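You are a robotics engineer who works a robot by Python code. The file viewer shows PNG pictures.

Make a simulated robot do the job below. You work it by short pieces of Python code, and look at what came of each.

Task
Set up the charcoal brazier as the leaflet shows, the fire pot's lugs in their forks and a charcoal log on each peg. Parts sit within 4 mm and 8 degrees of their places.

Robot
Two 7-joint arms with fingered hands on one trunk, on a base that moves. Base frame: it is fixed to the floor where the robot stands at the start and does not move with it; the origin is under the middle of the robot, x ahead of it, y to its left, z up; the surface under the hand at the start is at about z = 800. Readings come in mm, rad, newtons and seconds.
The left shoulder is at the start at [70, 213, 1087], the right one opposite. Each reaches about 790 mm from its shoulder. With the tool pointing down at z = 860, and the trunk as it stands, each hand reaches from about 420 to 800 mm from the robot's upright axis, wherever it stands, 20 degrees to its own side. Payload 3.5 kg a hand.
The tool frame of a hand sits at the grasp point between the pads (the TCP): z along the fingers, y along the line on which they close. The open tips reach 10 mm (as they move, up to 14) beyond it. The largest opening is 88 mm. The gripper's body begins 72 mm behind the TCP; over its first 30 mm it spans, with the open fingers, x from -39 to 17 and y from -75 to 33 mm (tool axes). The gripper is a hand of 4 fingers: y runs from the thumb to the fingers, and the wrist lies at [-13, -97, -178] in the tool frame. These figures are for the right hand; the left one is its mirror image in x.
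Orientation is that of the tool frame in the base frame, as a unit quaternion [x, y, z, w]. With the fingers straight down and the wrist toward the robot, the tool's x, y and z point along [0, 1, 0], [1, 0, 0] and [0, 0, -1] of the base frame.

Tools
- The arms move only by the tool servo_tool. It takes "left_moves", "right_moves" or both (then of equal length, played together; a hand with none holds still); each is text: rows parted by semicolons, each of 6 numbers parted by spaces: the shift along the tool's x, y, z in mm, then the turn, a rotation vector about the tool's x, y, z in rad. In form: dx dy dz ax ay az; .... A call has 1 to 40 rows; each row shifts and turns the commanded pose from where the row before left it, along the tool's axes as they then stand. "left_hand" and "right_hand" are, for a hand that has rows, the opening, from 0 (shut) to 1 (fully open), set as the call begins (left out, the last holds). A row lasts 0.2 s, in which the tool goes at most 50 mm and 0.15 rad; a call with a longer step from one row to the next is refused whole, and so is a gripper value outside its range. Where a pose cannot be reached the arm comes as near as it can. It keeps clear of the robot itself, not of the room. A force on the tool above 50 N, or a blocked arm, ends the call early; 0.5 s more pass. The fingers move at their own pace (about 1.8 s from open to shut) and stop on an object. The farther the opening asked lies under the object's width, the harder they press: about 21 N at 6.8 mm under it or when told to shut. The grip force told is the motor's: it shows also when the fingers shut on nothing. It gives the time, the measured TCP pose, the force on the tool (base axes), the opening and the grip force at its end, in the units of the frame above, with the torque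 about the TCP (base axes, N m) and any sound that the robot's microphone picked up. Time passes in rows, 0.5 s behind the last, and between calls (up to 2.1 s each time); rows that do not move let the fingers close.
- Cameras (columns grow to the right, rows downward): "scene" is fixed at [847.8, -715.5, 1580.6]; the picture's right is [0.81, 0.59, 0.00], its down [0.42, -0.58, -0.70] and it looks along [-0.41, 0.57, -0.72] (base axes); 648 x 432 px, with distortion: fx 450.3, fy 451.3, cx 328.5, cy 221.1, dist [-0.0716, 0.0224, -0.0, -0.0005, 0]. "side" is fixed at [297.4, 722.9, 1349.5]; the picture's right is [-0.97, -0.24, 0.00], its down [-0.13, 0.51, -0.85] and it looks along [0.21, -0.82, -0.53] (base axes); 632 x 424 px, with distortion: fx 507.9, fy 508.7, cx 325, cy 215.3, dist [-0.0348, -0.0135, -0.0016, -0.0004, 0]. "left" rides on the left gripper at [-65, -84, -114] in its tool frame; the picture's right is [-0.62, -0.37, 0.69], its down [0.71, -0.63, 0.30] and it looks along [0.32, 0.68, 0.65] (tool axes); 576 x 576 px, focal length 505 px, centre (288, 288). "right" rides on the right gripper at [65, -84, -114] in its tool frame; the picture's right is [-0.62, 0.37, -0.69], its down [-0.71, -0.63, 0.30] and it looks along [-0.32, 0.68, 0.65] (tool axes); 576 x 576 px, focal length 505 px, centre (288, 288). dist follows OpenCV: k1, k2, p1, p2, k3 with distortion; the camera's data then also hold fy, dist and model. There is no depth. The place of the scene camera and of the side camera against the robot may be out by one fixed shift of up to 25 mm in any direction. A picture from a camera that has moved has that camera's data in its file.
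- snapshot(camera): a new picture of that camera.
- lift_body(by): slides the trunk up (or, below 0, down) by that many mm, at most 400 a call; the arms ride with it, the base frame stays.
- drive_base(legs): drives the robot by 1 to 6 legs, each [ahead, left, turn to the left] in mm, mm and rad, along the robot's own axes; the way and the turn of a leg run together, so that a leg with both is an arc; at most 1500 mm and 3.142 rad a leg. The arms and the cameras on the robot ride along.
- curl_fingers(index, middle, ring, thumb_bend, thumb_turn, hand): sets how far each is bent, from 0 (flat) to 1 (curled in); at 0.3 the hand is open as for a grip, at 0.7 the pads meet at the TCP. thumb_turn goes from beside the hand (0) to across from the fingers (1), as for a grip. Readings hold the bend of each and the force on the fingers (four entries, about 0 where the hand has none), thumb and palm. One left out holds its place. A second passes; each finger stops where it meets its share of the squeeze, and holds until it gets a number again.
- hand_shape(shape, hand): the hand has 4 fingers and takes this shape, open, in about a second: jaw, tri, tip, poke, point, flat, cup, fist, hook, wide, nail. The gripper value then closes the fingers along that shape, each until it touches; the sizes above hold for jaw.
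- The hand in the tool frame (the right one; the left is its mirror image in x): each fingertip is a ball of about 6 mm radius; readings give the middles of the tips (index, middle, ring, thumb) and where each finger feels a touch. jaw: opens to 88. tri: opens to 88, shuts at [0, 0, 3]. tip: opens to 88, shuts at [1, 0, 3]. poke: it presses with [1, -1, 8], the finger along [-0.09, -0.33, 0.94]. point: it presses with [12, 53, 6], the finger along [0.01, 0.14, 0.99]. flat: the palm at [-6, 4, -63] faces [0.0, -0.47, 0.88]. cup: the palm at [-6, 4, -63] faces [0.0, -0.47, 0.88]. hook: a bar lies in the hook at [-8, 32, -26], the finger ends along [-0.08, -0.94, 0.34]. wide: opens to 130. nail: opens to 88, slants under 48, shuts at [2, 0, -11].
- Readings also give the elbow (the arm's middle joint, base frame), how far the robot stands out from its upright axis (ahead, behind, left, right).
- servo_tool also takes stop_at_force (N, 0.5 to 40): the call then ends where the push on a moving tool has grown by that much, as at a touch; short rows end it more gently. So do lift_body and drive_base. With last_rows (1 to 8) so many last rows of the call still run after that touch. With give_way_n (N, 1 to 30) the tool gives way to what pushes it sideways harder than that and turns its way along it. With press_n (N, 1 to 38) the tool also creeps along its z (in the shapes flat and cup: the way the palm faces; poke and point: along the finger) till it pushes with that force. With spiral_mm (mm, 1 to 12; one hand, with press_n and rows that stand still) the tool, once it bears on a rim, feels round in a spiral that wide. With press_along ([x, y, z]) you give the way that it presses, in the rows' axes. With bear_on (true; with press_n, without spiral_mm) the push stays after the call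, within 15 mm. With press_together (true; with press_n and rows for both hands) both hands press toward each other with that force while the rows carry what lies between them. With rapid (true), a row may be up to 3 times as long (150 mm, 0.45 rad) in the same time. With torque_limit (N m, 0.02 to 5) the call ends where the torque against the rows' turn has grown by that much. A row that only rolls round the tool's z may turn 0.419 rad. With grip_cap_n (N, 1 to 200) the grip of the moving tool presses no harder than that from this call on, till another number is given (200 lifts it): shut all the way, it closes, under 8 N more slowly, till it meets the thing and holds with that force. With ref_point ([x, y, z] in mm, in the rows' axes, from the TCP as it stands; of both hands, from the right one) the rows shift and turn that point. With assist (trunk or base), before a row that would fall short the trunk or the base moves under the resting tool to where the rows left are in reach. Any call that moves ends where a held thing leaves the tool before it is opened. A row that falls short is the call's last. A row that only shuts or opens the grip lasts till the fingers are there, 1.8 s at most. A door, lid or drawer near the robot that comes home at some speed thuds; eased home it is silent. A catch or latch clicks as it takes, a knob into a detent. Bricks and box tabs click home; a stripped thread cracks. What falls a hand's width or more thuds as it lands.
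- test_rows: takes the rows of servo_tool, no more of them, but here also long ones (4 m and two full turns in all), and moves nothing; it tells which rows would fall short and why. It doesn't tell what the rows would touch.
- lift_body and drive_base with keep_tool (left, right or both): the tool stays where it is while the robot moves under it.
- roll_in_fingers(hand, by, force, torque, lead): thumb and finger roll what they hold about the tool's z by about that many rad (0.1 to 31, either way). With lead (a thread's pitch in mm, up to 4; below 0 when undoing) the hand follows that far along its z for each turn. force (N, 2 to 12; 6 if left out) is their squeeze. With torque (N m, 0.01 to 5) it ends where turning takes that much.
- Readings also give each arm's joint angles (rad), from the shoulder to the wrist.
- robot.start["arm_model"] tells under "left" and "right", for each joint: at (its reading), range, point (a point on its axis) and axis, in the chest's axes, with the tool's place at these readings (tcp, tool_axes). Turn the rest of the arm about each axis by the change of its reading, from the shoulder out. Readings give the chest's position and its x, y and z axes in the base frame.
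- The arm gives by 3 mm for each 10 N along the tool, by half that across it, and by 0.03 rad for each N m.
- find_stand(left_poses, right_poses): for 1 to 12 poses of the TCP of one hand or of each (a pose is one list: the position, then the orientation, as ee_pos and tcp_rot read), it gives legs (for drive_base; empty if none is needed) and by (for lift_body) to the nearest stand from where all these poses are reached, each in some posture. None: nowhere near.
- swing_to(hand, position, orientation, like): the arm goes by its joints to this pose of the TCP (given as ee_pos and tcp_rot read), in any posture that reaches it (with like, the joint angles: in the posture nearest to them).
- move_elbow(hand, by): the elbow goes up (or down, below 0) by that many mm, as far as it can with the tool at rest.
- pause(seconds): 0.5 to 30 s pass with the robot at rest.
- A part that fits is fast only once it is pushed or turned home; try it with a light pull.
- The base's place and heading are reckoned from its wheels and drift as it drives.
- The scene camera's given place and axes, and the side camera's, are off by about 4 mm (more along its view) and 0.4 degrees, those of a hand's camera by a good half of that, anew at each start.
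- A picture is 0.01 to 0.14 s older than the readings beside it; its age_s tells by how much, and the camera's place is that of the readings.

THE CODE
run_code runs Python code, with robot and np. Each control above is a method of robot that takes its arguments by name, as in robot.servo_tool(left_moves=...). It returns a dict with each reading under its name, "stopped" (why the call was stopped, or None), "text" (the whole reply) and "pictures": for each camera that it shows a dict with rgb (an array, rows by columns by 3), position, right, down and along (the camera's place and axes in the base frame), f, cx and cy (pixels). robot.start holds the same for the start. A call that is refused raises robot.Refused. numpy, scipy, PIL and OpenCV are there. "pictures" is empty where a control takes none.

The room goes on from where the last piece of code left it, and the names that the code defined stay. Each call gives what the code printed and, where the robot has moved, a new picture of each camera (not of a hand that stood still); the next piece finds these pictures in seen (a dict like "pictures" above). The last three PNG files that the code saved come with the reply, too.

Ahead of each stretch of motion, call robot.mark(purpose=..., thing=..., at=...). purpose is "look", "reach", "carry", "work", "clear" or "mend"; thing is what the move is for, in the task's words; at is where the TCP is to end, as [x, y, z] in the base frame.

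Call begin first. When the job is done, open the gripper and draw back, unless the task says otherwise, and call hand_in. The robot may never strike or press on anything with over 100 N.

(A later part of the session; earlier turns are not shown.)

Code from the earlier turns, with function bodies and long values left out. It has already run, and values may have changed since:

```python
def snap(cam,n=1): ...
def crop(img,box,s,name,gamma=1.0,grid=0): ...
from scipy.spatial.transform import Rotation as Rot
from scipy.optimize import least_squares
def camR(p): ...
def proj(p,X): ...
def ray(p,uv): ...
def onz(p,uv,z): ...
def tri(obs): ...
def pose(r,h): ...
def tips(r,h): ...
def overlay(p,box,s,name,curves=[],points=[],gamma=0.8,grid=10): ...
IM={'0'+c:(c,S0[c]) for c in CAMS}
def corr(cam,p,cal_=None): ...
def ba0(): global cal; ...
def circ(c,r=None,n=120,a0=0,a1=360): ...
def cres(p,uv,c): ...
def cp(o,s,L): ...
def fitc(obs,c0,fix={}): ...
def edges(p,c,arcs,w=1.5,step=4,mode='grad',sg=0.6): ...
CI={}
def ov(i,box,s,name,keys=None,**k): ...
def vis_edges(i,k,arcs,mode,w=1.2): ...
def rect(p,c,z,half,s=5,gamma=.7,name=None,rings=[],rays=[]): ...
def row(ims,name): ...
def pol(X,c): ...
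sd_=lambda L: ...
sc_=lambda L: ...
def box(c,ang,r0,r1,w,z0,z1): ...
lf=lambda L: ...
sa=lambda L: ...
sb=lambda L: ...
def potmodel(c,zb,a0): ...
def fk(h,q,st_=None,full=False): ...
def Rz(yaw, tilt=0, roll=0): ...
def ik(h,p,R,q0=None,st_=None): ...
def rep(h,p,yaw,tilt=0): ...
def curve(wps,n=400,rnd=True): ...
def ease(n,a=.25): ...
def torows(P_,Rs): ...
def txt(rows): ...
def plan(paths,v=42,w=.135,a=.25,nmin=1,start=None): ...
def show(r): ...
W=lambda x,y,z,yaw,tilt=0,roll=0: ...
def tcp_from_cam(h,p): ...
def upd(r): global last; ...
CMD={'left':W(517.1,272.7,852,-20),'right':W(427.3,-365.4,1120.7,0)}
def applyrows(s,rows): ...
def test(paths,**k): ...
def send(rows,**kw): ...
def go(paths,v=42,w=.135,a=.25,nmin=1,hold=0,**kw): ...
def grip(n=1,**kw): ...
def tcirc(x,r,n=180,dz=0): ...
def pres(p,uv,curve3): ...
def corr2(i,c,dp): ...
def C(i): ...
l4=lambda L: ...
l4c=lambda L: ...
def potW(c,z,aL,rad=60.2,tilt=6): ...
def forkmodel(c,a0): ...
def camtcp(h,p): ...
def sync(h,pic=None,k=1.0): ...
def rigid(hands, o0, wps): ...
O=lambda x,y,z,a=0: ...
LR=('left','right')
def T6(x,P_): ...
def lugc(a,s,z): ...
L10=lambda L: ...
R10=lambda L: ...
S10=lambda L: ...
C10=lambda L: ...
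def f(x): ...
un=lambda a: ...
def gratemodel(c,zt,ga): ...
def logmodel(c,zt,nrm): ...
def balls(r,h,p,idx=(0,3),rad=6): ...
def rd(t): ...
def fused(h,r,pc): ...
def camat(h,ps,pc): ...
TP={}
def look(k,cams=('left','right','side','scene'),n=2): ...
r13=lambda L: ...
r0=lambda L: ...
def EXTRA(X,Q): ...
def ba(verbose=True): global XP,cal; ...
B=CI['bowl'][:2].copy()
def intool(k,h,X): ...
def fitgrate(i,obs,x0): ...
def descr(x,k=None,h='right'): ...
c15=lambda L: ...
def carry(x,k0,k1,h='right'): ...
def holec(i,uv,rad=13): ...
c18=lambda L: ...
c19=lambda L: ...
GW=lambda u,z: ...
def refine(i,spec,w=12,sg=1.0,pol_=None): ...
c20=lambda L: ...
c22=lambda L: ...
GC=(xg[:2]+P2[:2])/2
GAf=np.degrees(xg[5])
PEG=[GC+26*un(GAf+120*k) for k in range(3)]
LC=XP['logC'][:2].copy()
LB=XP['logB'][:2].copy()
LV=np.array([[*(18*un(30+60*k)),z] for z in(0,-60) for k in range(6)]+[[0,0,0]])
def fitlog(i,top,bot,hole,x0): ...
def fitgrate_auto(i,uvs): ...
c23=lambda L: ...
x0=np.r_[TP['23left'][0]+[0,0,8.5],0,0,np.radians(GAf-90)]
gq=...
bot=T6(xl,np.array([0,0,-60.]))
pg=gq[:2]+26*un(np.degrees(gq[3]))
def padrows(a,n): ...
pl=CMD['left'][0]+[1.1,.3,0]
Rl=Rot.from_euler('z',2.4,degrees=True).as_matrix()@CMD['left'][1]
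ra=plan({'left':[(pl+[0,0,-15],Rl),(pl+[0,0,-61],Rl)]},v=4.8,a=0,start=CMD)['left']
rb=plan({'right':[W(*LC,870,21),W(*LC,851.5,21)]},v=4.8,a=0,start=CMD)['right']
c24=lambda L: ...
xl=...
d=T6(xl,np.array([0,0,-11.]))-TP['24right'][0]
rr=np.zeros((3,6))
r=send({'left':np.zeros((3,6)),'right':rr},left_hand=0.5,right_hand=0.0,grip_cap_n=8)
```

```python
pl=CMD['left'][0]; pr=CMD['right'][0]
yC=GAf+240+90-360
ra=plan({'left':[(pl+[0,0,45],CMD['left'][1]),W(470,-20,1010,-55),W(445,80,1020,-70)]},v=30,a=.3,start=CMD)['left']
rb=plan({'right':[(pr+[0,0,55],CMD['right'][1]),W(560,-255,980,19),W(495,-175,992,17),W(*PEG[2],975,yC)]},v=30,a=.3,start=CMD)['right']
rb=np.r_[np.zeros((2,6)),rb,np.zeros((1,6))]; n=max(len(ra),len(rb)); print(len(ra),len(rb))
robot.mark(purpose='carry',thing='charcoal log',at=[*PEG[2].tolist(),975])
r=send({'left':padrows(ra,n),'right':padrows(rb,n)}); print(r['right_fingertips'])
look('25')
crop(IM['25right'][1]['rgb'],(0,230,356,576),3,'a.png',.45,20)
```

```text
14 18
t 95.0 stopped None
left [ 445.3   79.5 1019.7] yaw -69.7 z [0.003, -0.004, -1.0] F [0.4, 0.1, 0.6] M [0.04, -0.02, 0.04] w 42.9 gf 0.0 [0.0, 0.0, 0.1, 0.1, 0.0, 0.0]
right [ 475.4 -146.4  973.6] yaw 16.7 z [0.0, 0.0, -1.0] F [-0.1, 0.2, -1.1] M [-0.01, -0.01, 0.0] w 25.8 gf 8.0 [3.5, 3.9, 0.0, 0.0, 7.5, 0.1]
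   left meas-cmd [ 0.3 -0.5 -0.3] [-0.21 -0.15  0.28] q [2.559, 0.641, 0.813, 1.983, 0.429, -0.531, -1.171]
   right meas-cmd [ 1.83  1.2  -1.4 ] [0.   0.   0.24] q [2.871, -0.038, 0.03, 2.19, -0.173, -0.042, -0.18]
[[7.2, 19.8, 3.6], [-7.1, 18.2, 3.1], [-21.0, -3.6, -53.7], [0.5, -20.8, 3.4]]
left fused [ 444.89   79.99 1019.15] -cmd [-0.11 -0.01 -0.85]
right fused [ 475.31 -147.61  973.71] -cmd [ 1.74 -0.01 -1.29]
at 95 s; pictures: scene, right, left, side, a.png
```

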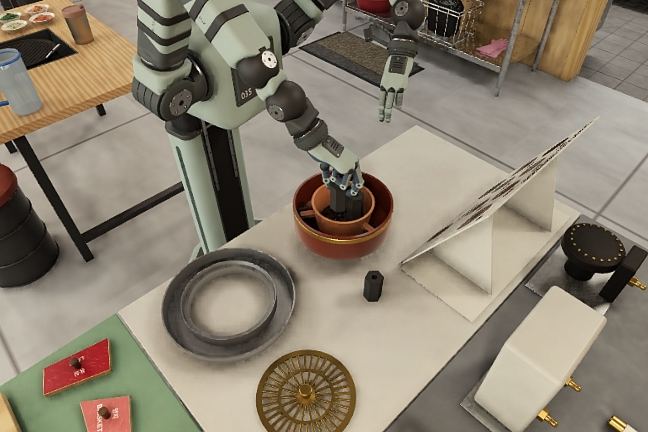

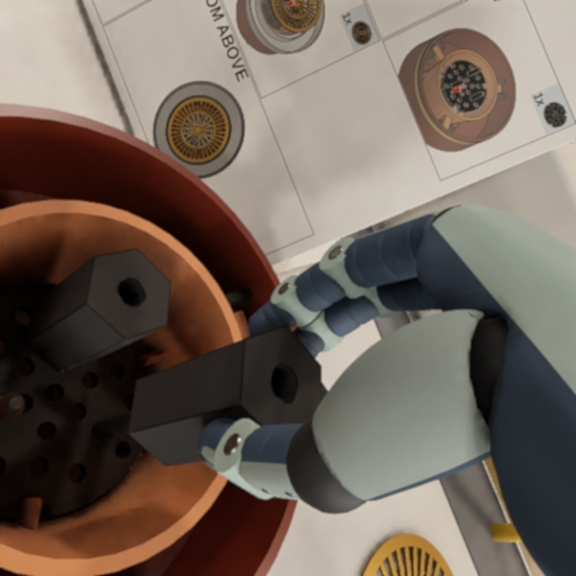

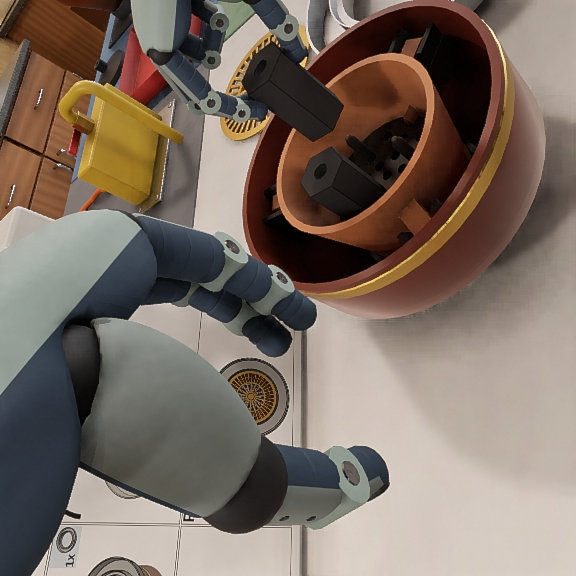

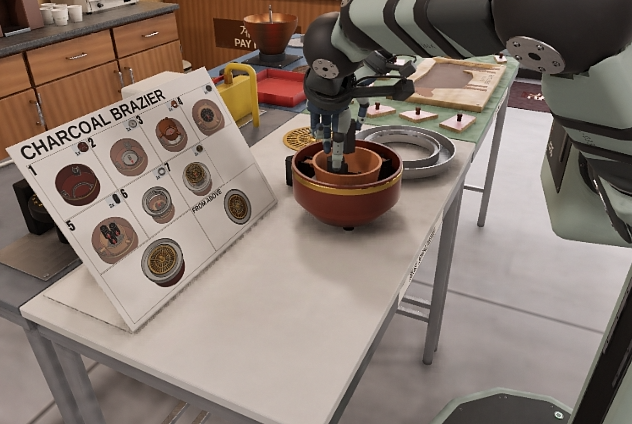

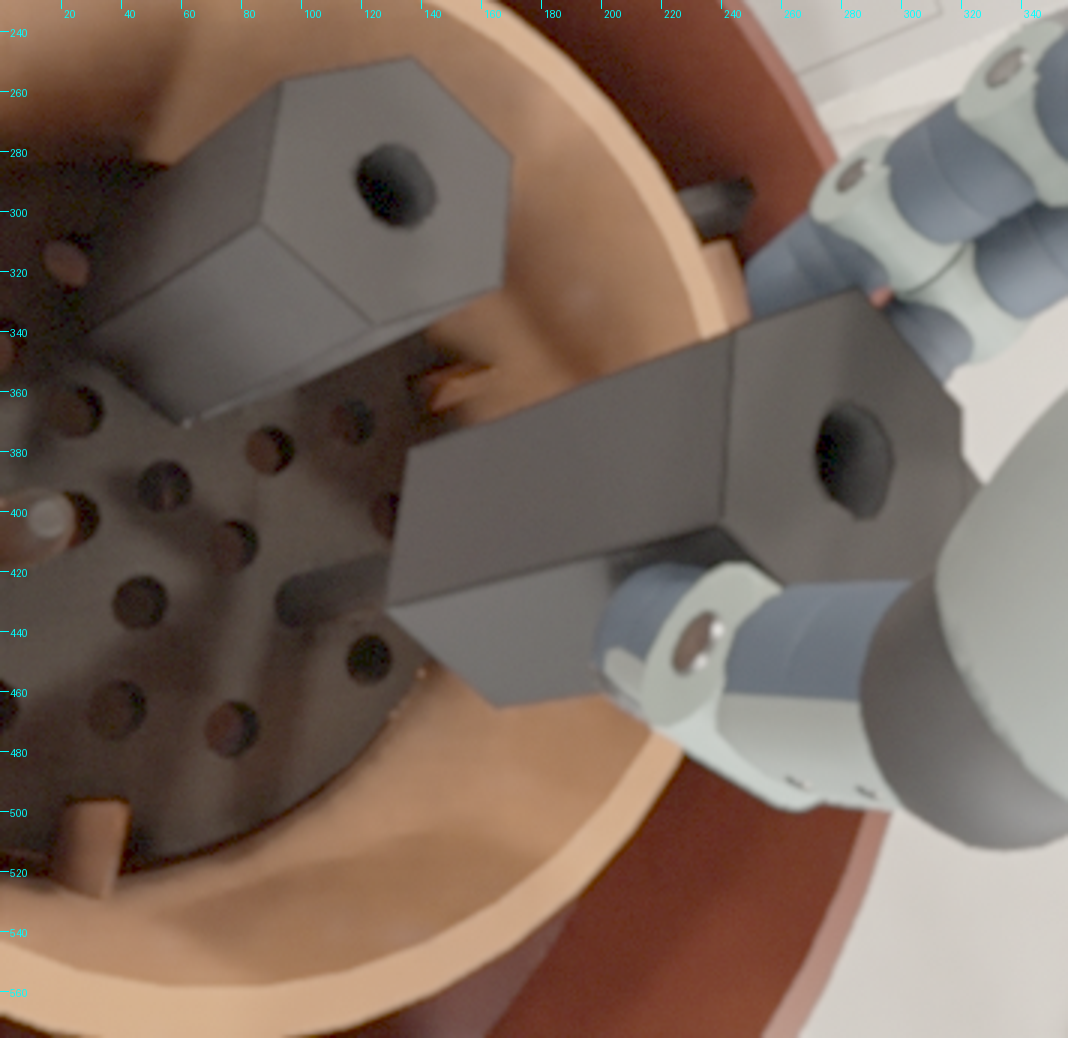

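```python
c25=lambda L:cp((0,230),3,L)
xa=fitlog('25right',c25([(280,80),(412,55),(514,158),(501,290),(372,324),(261,221)]),c25([(180,426),(88,335)]),c25((396,186)),np.r_[PEG[0],927,0,0,np.radians(GAf-90)]); descr(xa)
xl=fitlog('25right',c25([(856,289),(733,331),(722,524),(962,408)]),c25([(409,450),(386,609),(496,709)]),c25((853,460)),np.r_[TP['25right'][0]+[0,0,9.5],0,0,np.radians(yC)]); descr(xl,'25')
gq=fitgrate_auto('25right',c25([(164,486),(76,411),(269,450),(351,422),(232,545),(140,602),(117,709),(232,729),(369,658)]))
bot=T6(xl,np.array([0,0,-60.])); mid=T6(xl,np.array([0,0,-48.])); pg=gq[:2]+26*un(np.degrees(gq[3])+240); off=pg-mid[:2]; dy=yC-np.degrees(xl[5]); print('bottom',bot,'peg',pg,'off',off,pg-bot[:2],dy)
if np.linalg.norm(off)<4 and abs(dy)<8:
    pl=CMD['right'][0]+[*off,0]; Rl=Rot.from_euler('z',dy,degrees=True).as_matrix()@CMD['right'][1]
    robot.mark(purpose='carry',thing='charcoal log',at=[*PEG[2].tolist(),917])
    r=go({'right':[(pl+[0,0,-15],Rl),(pl+[0,0,-62],Rl)]},v=4.8,a=0,stop_at_force=3)
    look('26',('right','scene'))
    overlay(C('26right'),(0,200,356,576),2.4,'a.png',logmodel(PEG[2],927,yC)+logmodel(PEG[0],927,GAf-90),grid=20,gamma=.45)
```

```text
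[2, 1, 0, 5, 4, 3, 10, 9, 12] rms 0.8927888285560286
centre [ 484.16 -102.93  926.69] tilt 1.5 low side heading 166.5 yaw -42.6
[0, 1, 2, 5, 7, 8, 9, 12] rms 0.3916921888966209
centre [ 474.28 -148.57  983.73] tilt 0.5 low side heading 17.3 yaw 15.6
in tool [ -0.64  -1.27 -10.02]
grate [ 466.68 -122.86  865.83] 46.69299986295305 rms 1.6021198460356763
bottom [ 473.83 -148.71  923.73] peg [ 474.15 -147.76] off [0.23 0.92] [0.32 0.95] 0.826722025492229
t 98.3 stopped stopped in row 13 (right hand): the force on the tool changed by as much as was asked; the commanded pose now lies on the row's line, as far along as the tool got
left [ 445.5   79.7 1019.8] yaw -69.7 z [0.001, -0.006, -1.0] F [0.5, 0.4, -0.3] M [0.0, 0.01, -0.01] w 42.9 gf 0.0 [0.0, 0.1, 0.1, 0.0, 0.0, 0.0]
right [ 475.9 -146.1  916.4] yaw 17.1 z [-0.001, -0.002, -1.0] F [-0.9, 0.3, 0.8] M [-0.02, 0.0, -0.01] w 25.5 gf 8.1 [3.9, 4.4, 0.0, 0.0, 8.0, 0.0]
stopped in row 13 (right hand): the force on the tool changed by as much as was asked; the commanded pose now lies on the row's line, as far along as the tool got
  cmd reset right
right fused [ 475.88 -147.04  916.18] -cmd [-0.02 -0.94 -0.22]
at 98 s; pictures: scene, right, side, a.png
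```

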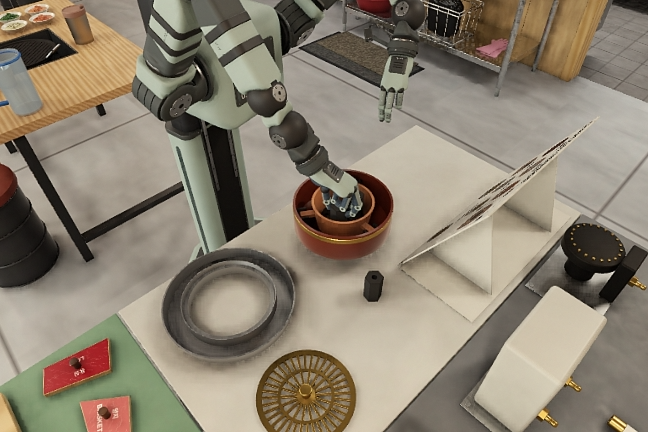

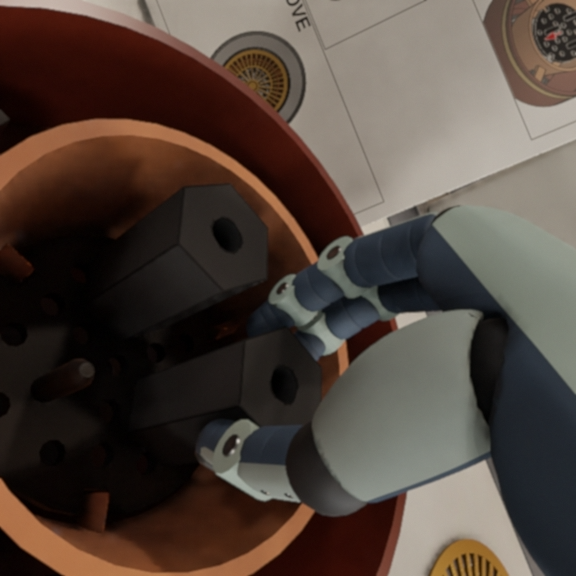

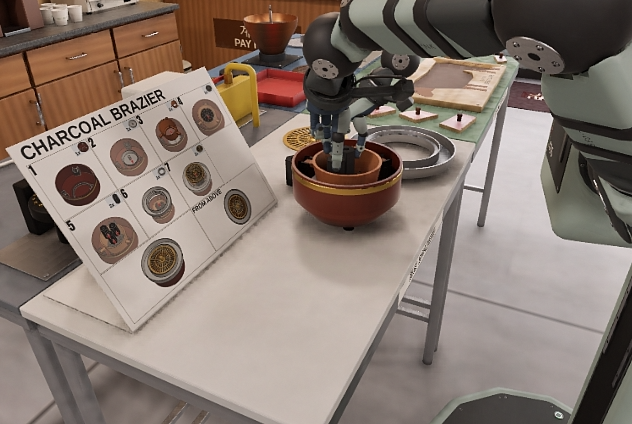

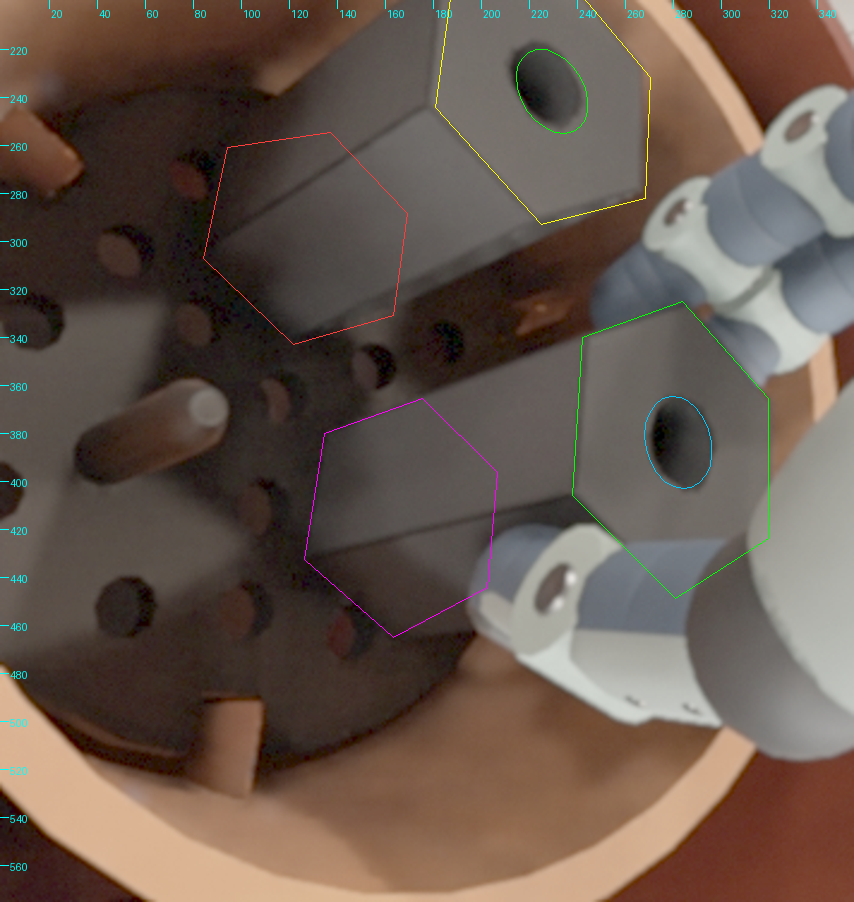

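```python
robot.mark(purpose='clear',thing='charcoal log',at=(CMD['right'][0]+[0,0,45]).tolist())
r=grip(right_hand=0.52)
pr=CMD['right'][0]; LB2=LB+[.5,-.3]
pp={'right':[(pr+[0,0,40],CMD['right'][1]),W(550,-188,962,42),W(LB2[0]-2,LB2[1]+1,915,64),W(*LB2,878,66)]}
test(pp)
robot.mark(purpose='reach',thing='charcoal log',at=[*LB2.tolist(),851.5])
r=go(pp,v=30,a=.3,hold=1)
sync('right',k=.6)
r=go({'right':[W(*LB2,866,66),W(*LB2,851.5,66)]},v=8,stop_at_force=3)
look('27',('right','scene'))
overlay(C('27right'),(100,260,360,520),3.5,'a.png',logmodel(LB2,860.5,6),gamma=.5,grid=20); print(intool('27','right',[*LB2,849]))
```

```text
t 99.8 stopped None
left [ 445.4   79.7 1020. ] yaw -69.7 z [0.001, -0.006, -1.0] F [-0.9, 0.4, -0.3] M [0.0, 0.01, -0.02] w 42.9 gf 0.2 [0.0, 0.0, 0.0, 0.1, 0.0, 0.0]
right [ 474.8 -146.7  918.3] yaw 17.1 z [-0.001, -0.002, -1.0] F [-0.1, -0.4, 0.6] M [-0.05, 0.02, 0.04] w 45.2 gf 0.1 [0.0, 0.0, 0.1, 0.0, 0.1, 0.0]
   right meas-cmd [-1.1 -0.6  1.9] [0. 0. 0.] q [2.705, -0.038, 0.026, 2.218, -0.173, 0.145, -0.22]
10 rows: every row is in reach
right fingertips at the last pose, as now bent (base frame): [[608.0, -187.0, 875.0], [622.0, -194.0, 875.0], [621.0, -230.0, 926.0], [592.0, -244.0, 876.0]]
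t 103.3 stopped None
left [ 445.4   79.1 1020. ] yaw -69.7 z [0.003, -0.004, -1.0] F [0.4, -0.1, 0.8] M [0.0, -0.01, 0.01] w 42.9 gf 0.2 [0.0, 0.0, 0.0, 0.0, 0.1, 0.1]
right [ 603.7 -215.7  878.7] yaw 66.1 z [0.003, -0.005, -1.0] F [-0.6, 0.5, 0.1] M [0.0, -0.06, 0.02] w 45.8 gf 0.1 [0.0, 0.1, 0.0, 0.0, 0.0, 0.1]
   right meas-cmd [-1.8   1.32  0.7 ] [-0.27 -0.18  0.1 ] q [2.1, 0.316, -0.016, 1.183, -0.656, -0.681, -0.972]
t 104.8 stopped None
left [ 445.5   79.1 1020. ] yaw -69.7 z [0.003, -0.004, -1.0] F [0.5, -0.3, 0.1] M [0.0, -0.02, -0.02] w 42.9 gf 0.1 [0.0, 0.0, 0.0, 0.0, 0.1, 0.0]
right [ 606.9 -216.1  852.4] yaw 66.1 z [0.003, -0.005, -1.0] F [-0.4, 0.2, 0.6] M [0.02, 0.02, -0.01] w 45.8 gf 0.0 [0.0, 0.0, 0.0, 0.1, 0.0, 0.1]
   right meas-cmd [1.4  0.92 0.9 ] [-0.27 -0.18  0.1 ] q [2.03, 0.318, -0.009, 1.147, -0.656, -0.654, -0.99]
right fused [ 606.34 -216.87  852.58] -cmd [0.85 0.14 1.08]
[ 0.73 -0.46  3.58]
at 105 s; pictures: scene, right, side, a.png
```

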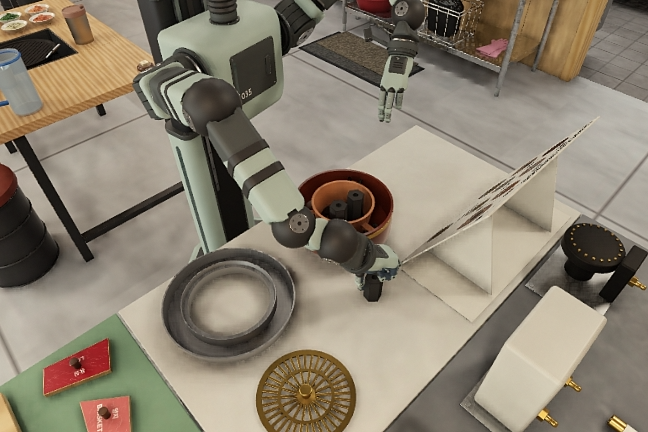

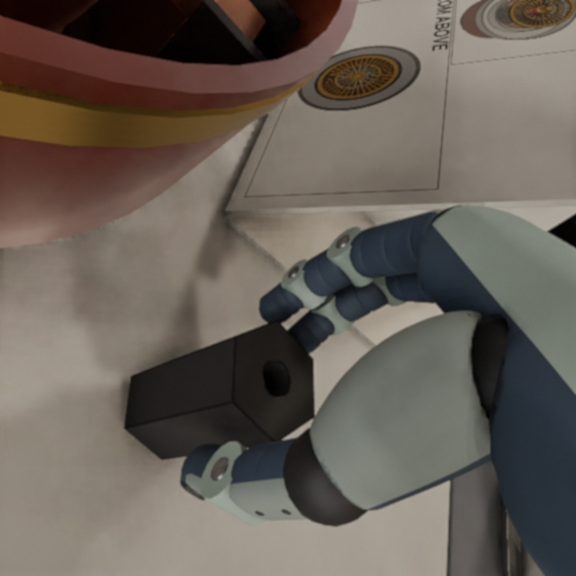

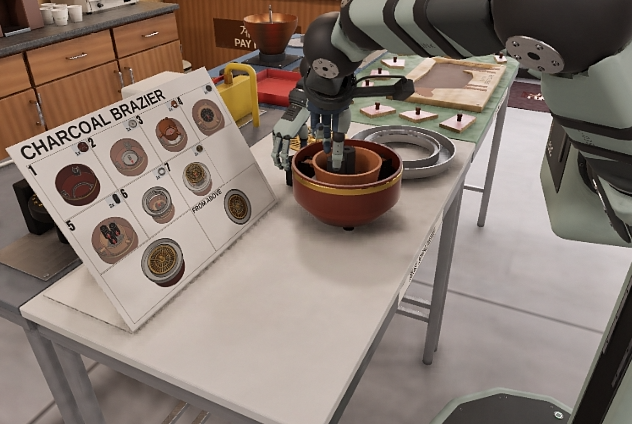

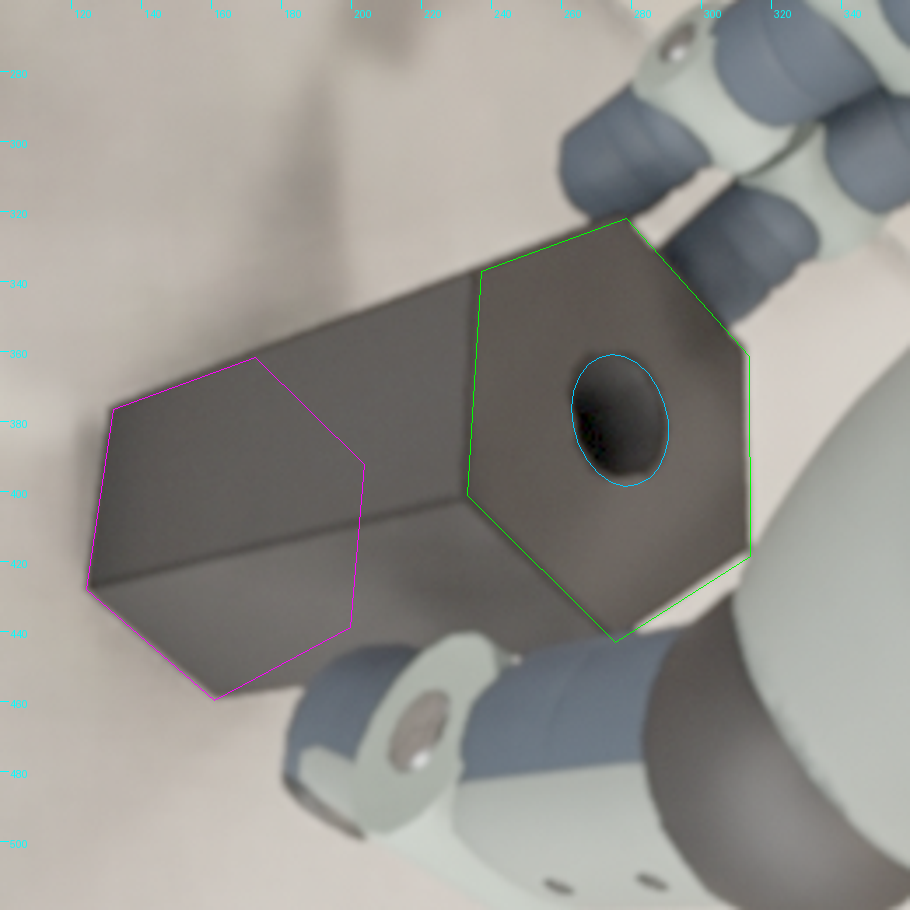

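```python
r=grip(right_hand=0.0,grip_cap_n=8)
yB=GAf+120-90
pr=CMD['right'][0]
pp={'right':[(pr+[0,0,60],CMD['right'][1]),W(578,-200,990,68),W(475,-136,1005,74),W(*(PEG[1]+[1,0]),988,yB),W(*PEG[1],974,yB)]}
test(pp)
if 20<r['right_grip_width']<36:
    robot.mark(purpose='carry',thing='charcoal log',at=[*PEG[1].tolist(),974])
    r=go(pp,v=28,a=.3,hold=1); print(r['right_fingertips'])
look('28')
crop(IM['28right'][1]['rgb'],(0,230,356,576),3,'a.png',.45,20)
```

```text
t 106.1 stopped None
left [ 445.5   79.  1020. ] yaw -69.7 z [0.001, -0.004, -1.0] F [-0.2, -0.2, -0.1] M [0.03, -0.01, 0.01] w 42.9 gf 0.1 [0.0, 0.1, 0.0, 0.0, 0.0, 0.1]
right [ 606.9 -216.2  852.4] yaw 66.1 z [0.003, -0.005, -1.0] F [-0.2, -0.7, 0.2] M [-0.02, -0.02, 0.01] w 26.0 gf 8.3 [3.1, 3.7, 0.0, 0.0, 6.7, 0.0]
   right meas-cmd [1.4  0.82 0.9 ] [-0.27 -0.18  0.1 ] q [2.032, 0.318, -0.009, 1.147, -0.656, -0.654, -0.99]
12 rows: every row is in reach
right fingertips at the last pose, as now bent (base frame): [[437.0, -98.0, 970.0], [450.0, -102.0, 971.0], [459.0, -128.0, 1022.0], [434.0, -140.0, 971.0]]
t 110.5 stopped None
left [ 445.3   79.5 1019.9] yaw -69.7 z [0.001, -0.004, -1.0] F [0.3, -0.1, -0.5] M [0.0, 0.0, 0.01] w 42.9 gf 0.0 [0.0, 0.1, 0.1, 0.0, 0.0, 0.0]
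right [ 440.7 -115.8  974.6] yaw 76.6 z [-0.004, 0.0, -1.0] F [1.2, 0.1, 0.5] M [-0.02, -0.01, 0.03] w 25.7 gf 8.2 [3.7, 3.9, 0.1, 0.0, 7.6, 0.0]
   right meas-cmd [-0.24  0.76  0.6 ] [0.03 0.23 0.13] q [2.709, 0.098, -0.089, 1.988, -0.695, -0.513, -1.047]
[[8.0, 16.1, 3.0], [-7.0, 16.7, 3.1], [-20.5, -3.6, -55.1], [0.3, -23.6, 2.7]]
left fused [ 444.93   79.99 1019.39] -cmd [-0.07 -0.01 -0.61]
right fused [ 440.5 -116.7  974. ] -cmd [-0.44 -0.14  0.  ]
at 110 s; pictures: scene, right, side, a.png
```

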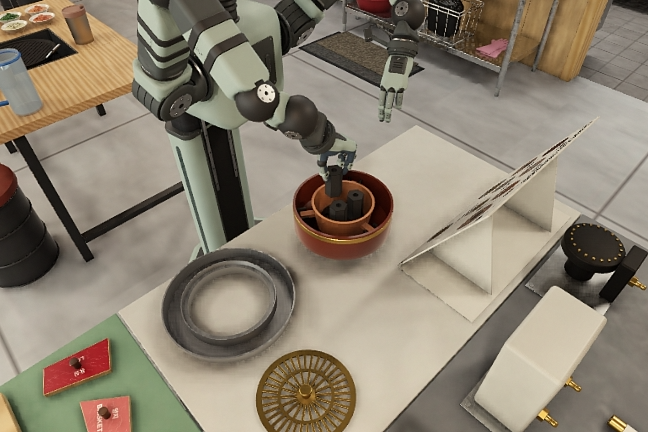

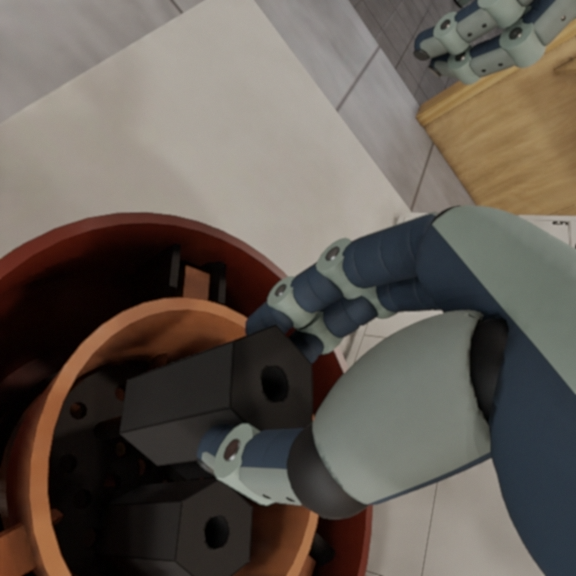

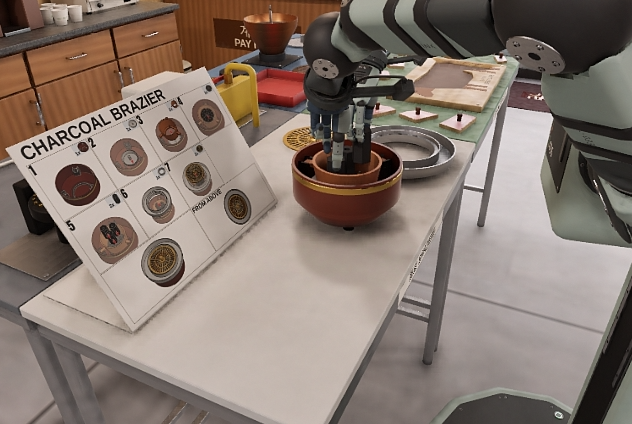

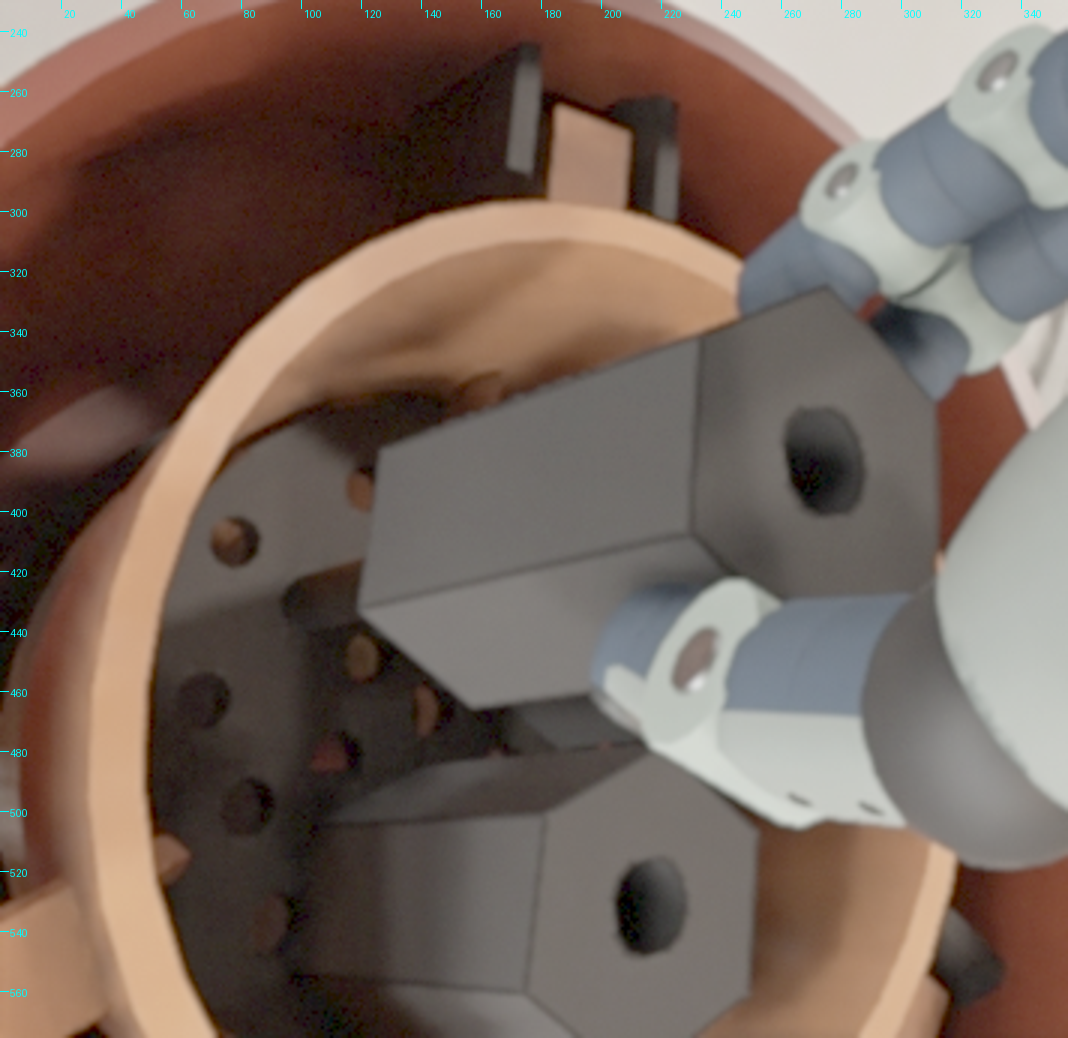

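```python
xa=fitlog('28right',c25([(547,812),(526,992),(749,996),(759,829)]),c25([(292,975)]),c25((651,905)),np.r_[PEG[2],927,0,0,np.radians(yC)]); descr(xa)
xl=fitlog('28right',c25([(826,285),(700,336),(692,534),(937,403)]),c25([(380,449),(357,609),(472,711)]),c25((824,461)),np.r_[TP['28right'][0]+[0,0,8.5],0,0,np.radians(yB)]); descr(xl,'28')
gq=fitgrate_auto('28right',c25([(234,541),(203,700),(248,806),(335,752),(368,658),(433,710)]))
bot=T6(xl,np.array([0,0,-60.])); mid=T6(xl,np.array([0,0,-48.])); pg=(gq[:2]+26*un(np.degrees(gq[3])+120)+PEG[1])/2; off=pg-mid[:2]; dy=yB-np.degrees(xl[5]); print('bottom',bot,'peg',pg,PEG[1],'off',off,pg-bot[:2],dy)
if np.linalg.norm(off)<4.5 and abs(dy)<8:
    pl=CMD['right'][0]+[*off,0]; Rl=Rot.from_euler('z',dy,degrees=True).as_matrix()@CMD['right'][1]
    robot.mark(purpose='carry',thing='charcoal log',at=[*PEG[1].tolist(),918])
    r=go({'right':[(pl+[0,0,-15],Rl),(pl+[0,0,-61],Rl)]},v=4.8,a=0,stop_at_force=3)
    look('29',('right','scene','side'))
    overlay(C('29right'),(0,200,356,576),2.4,'a.png',logmodel(PEG[1],927,yB)+logmodel(PEG[2],927,yC),grid=20,gamma=.45)
```

```text
[2, 3, 5, 0, 9, 12] rms 0.37705039942454033
centre [ 471.1  -149.78  928.94] tilt 1.2 low side heading 171.8 yaw 14.7
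[0, 1, 2, 5, 7, 8, 9, 12] rms 0.6090633469742015
centre [ 437.85 -119.77  983.78] tilt 0.6 low side heading -16.0 yaw 77.4
in tool [ 1.91 -3.62 -9.77]
grate [ 465.85 -123.78  866.31] 46.0556000357603 rms 1.8092226619213931
bottom [ 437.19 -119.59  923.78] peg [ 440.78 -117.04] [ 440.94 -116.56] off [3.46 2.59] [3.59 2.55] -0.9552554861914757
t 114.0 stopped stopped in row 14 (right hand): the force on the tool changed by as much as was asked; the commanded pose now lies on the row's line, as far along as the tool got
left [ 445.4   79.5 1019.9] yaw -69.7 z [0.001, -0.004, -1.0] F [1.1, -0.2, 0.4] M [-0.03, 0.01, -0.04] w 42.9 gf 0.0 [0.0, 0.0, 0.0, 0.0, 0.0, 0.0]
right [ 442.7 -112.9  918.3] yaw 75.5 z [0.004, -0.001, -1.0] F [0.3, 0.3, -0.8] M [-0.01, 0.03, 0.0] w 25.6 gf 8.2 [4.0, 4.0, 0.0, 0.0, 7.8, 0.0]
stopped in row 14 (right hand): the force on the tool changed by as much as was asked; the commanded pose now lies on the row's line, as far along as the tool got
  cmd reset right
right fused [ 442.83 -113.71  918.32] -cmd [ 0.13 -0.81  0.02]
at 114 s; pictures: scene, right, side, a.png
```

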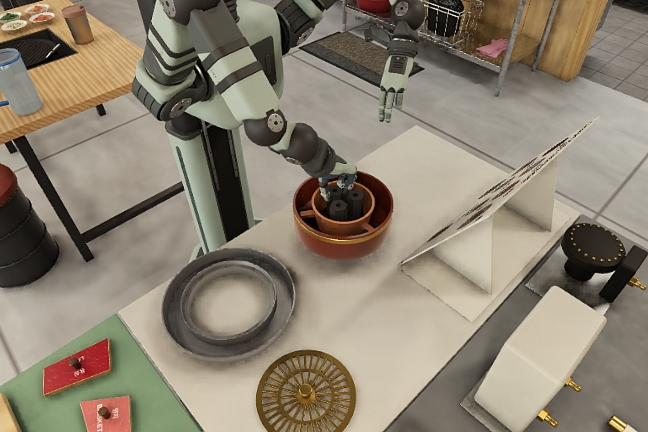

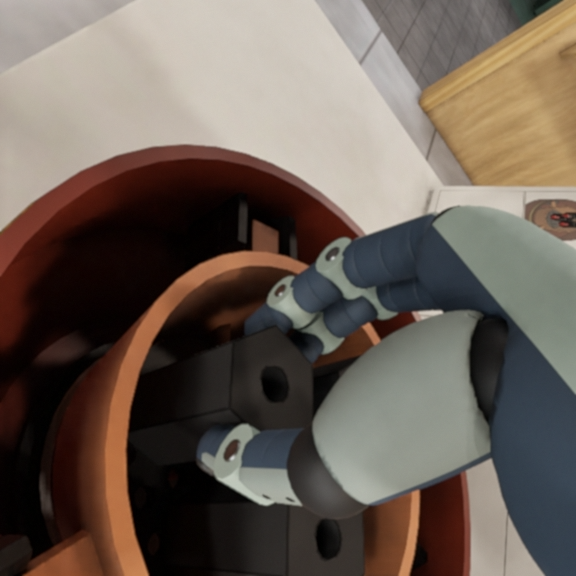

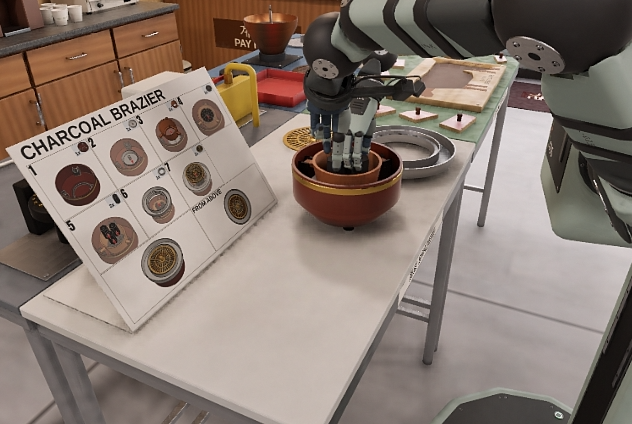

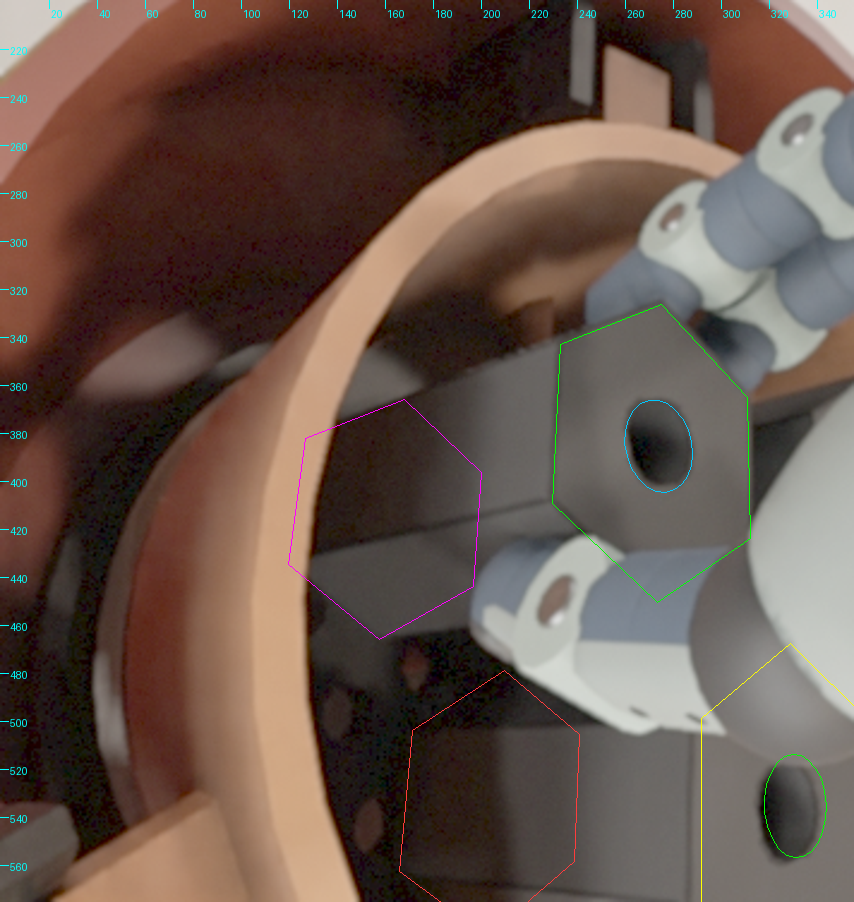

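```python
RC=CI['ringO'][:2].copy()
def ringmodel(c,zb):
    return [circ([*c,zb+33.5,128.8]),circ([*c,zb+35.5,90.5]),circ([*c,zb+28,80]),circ([*c,zb+12,126]),circ([*c,zb,97])]
M=ringmodel(RC,800.3)
row([overlay(C('7left'),(400,0,576,140),4,None,M,gamma=.9,grid=20),overlay(C('12left'),(245,0,500,185),2.6,None,M,gamma=.9,grid=20)],'a.png')
overlay(C('0side'),(345,115,465,190),10,'b.png',M,gamma=.9)
overlay(C('0right'),(0,340,180,576),4,'c.png',M,gamma=.8,grid=20)
def ringW(c,z,aL,rad=104,tilt=0):
    u=un(aL); return {'left':W(*(c+rad*u),z,aL-180,tilt),'right':W(*(c-rad*u),z,aL,tilt)}
for aL in(90,105,120):
    g=ringW(RC,824,aL); e=ringW(B,930,aL-10)
    for h in LR:
        q,er=ik(h,*g[h]); print(aL,h,q,round(er,1),fk(h,q,full=True)[2][3])
    pp={'left':[W(420,-150,1030,-70),(g['left'][0]+[0,0,90],g['left'][1]),g['left']],'right':[(CMD['right'][0]+[0,0,60],CMD['right'][1]),(g['right'][0]+[0,30,110],g['right'][1]),g['right']]}
    test(pp)
```

```text
90 left [ 1.52 -0.4   1.49  1.02  0.81 -0.08 -1.69] 12.3 [ 330.1    71.05 1071.25]
90 right [ 2.16  0.97 -0.33  1.06 -0.77 -1.3  -1.82] 0.0 [ 217.44 -461.55 1152.92]
24 rows: left hand would fall short: row 17, 18 (row 17: the arm would meet the robot's body; short by 26.0 mm and 0.052 rad; no clear posture reaches the last pose from here; it does with the base 71.0 mm ahead and -71.0 to the left; it does with the tool turned by [-0.192, -0.192, 0.0] rad about the base axes; with assist the robot looks for a place from which the rows are in reach)
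left fingertips at the last pose, as now bent (base frame): [[386.0, -329.0, 821.0], [400.0, -330.0, 821.0], [413.0, -296.0, 872.0], [392.0, -273.0, 822.0]]
right fingertips at the last pose, as now bent (base frame): [[384.0, -494.0, 821.0], [399.0, -494.0, 821.0], [413.0, -515.0, 879.0], [392.0, -534.0, 821.0]]
105 left [ 1.42 -0.4   1.61  1.16  0.92  0.28 -1.47] 8.8 [ 327.84   70.97 1049.5 ]
105 right [ 1.96  0.93 -0.05  0.86 -0.61 -1.53 -2.06] 0.0 [ 243.35 -450.14 1126.88]
23 rows: left hand would fall short: row 16, 17 (row 16: the arm would meet the robot's body; short by 10.0 mm and 0.0 rad; no clear posture reaches the last pose from here; it does with the base 0.0 mm ahead and -100.0 to the left; it does with the tool turned by [-0.244, -0.07, 0.0] rad about the base axes; with assist the robot looks for a place from which the rows are in reach)
left fingertips at the last pose, as now bent (base frame): [[366.0, -334.0, 821.0], [380.0, -331.0, 821.0], [384.0, -294.0, 872.0], [358.0, -278.0, 822.0]]
right fingertips at the last pose, as now bent (base frame): [[407.0, -494.0, 821.0], [421.0, -490.0, 821.0], [441.0, -506.0, 879.0], [425.0, -530.0, 821.0]]
120 left [ 1.29 -0.4   1.69  1.31  1.    0.62 -1.25] 21.7 [ 321.46   71.12 1018.3 ]
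120 right [ 1.8   0.82  0.09  0.67 -0.48 -1.69 -2.32] 0.0 [ 273.85 -427.53 1105.07]
23 rows: left hand would fall short: row 15, 16, 17 (row 15: the arm would meet the robot's body; short by 11.0 mm and 0.0 rad; no clear posture reaches the last pose from here; it does with the base -71.0 mm ahead and -71.0 to the left; it does with the tool turned by [-0.227, -0.14, 0.0] rad about the base axes; with assist the robot looks for a place from which the rows are in reach)
left fingertips at the last pose, as now bent (base frame): [[348.0, -343.0, 821.0], [361.0, -337.0, 821.0], [356.0, -300.0, 872.0], [326.0, -291.0, 822.0]]
right fingertips at the last pose, as now bent (base frame): [[429.0, -486.0, 820.0], [442.0, -479.0, 820.0], [465.0, -490.0, 878.0], [456.0, -517.0, 820.0]]
at 114 s; pictures: scene, side, a.png, b.png, c.png
```

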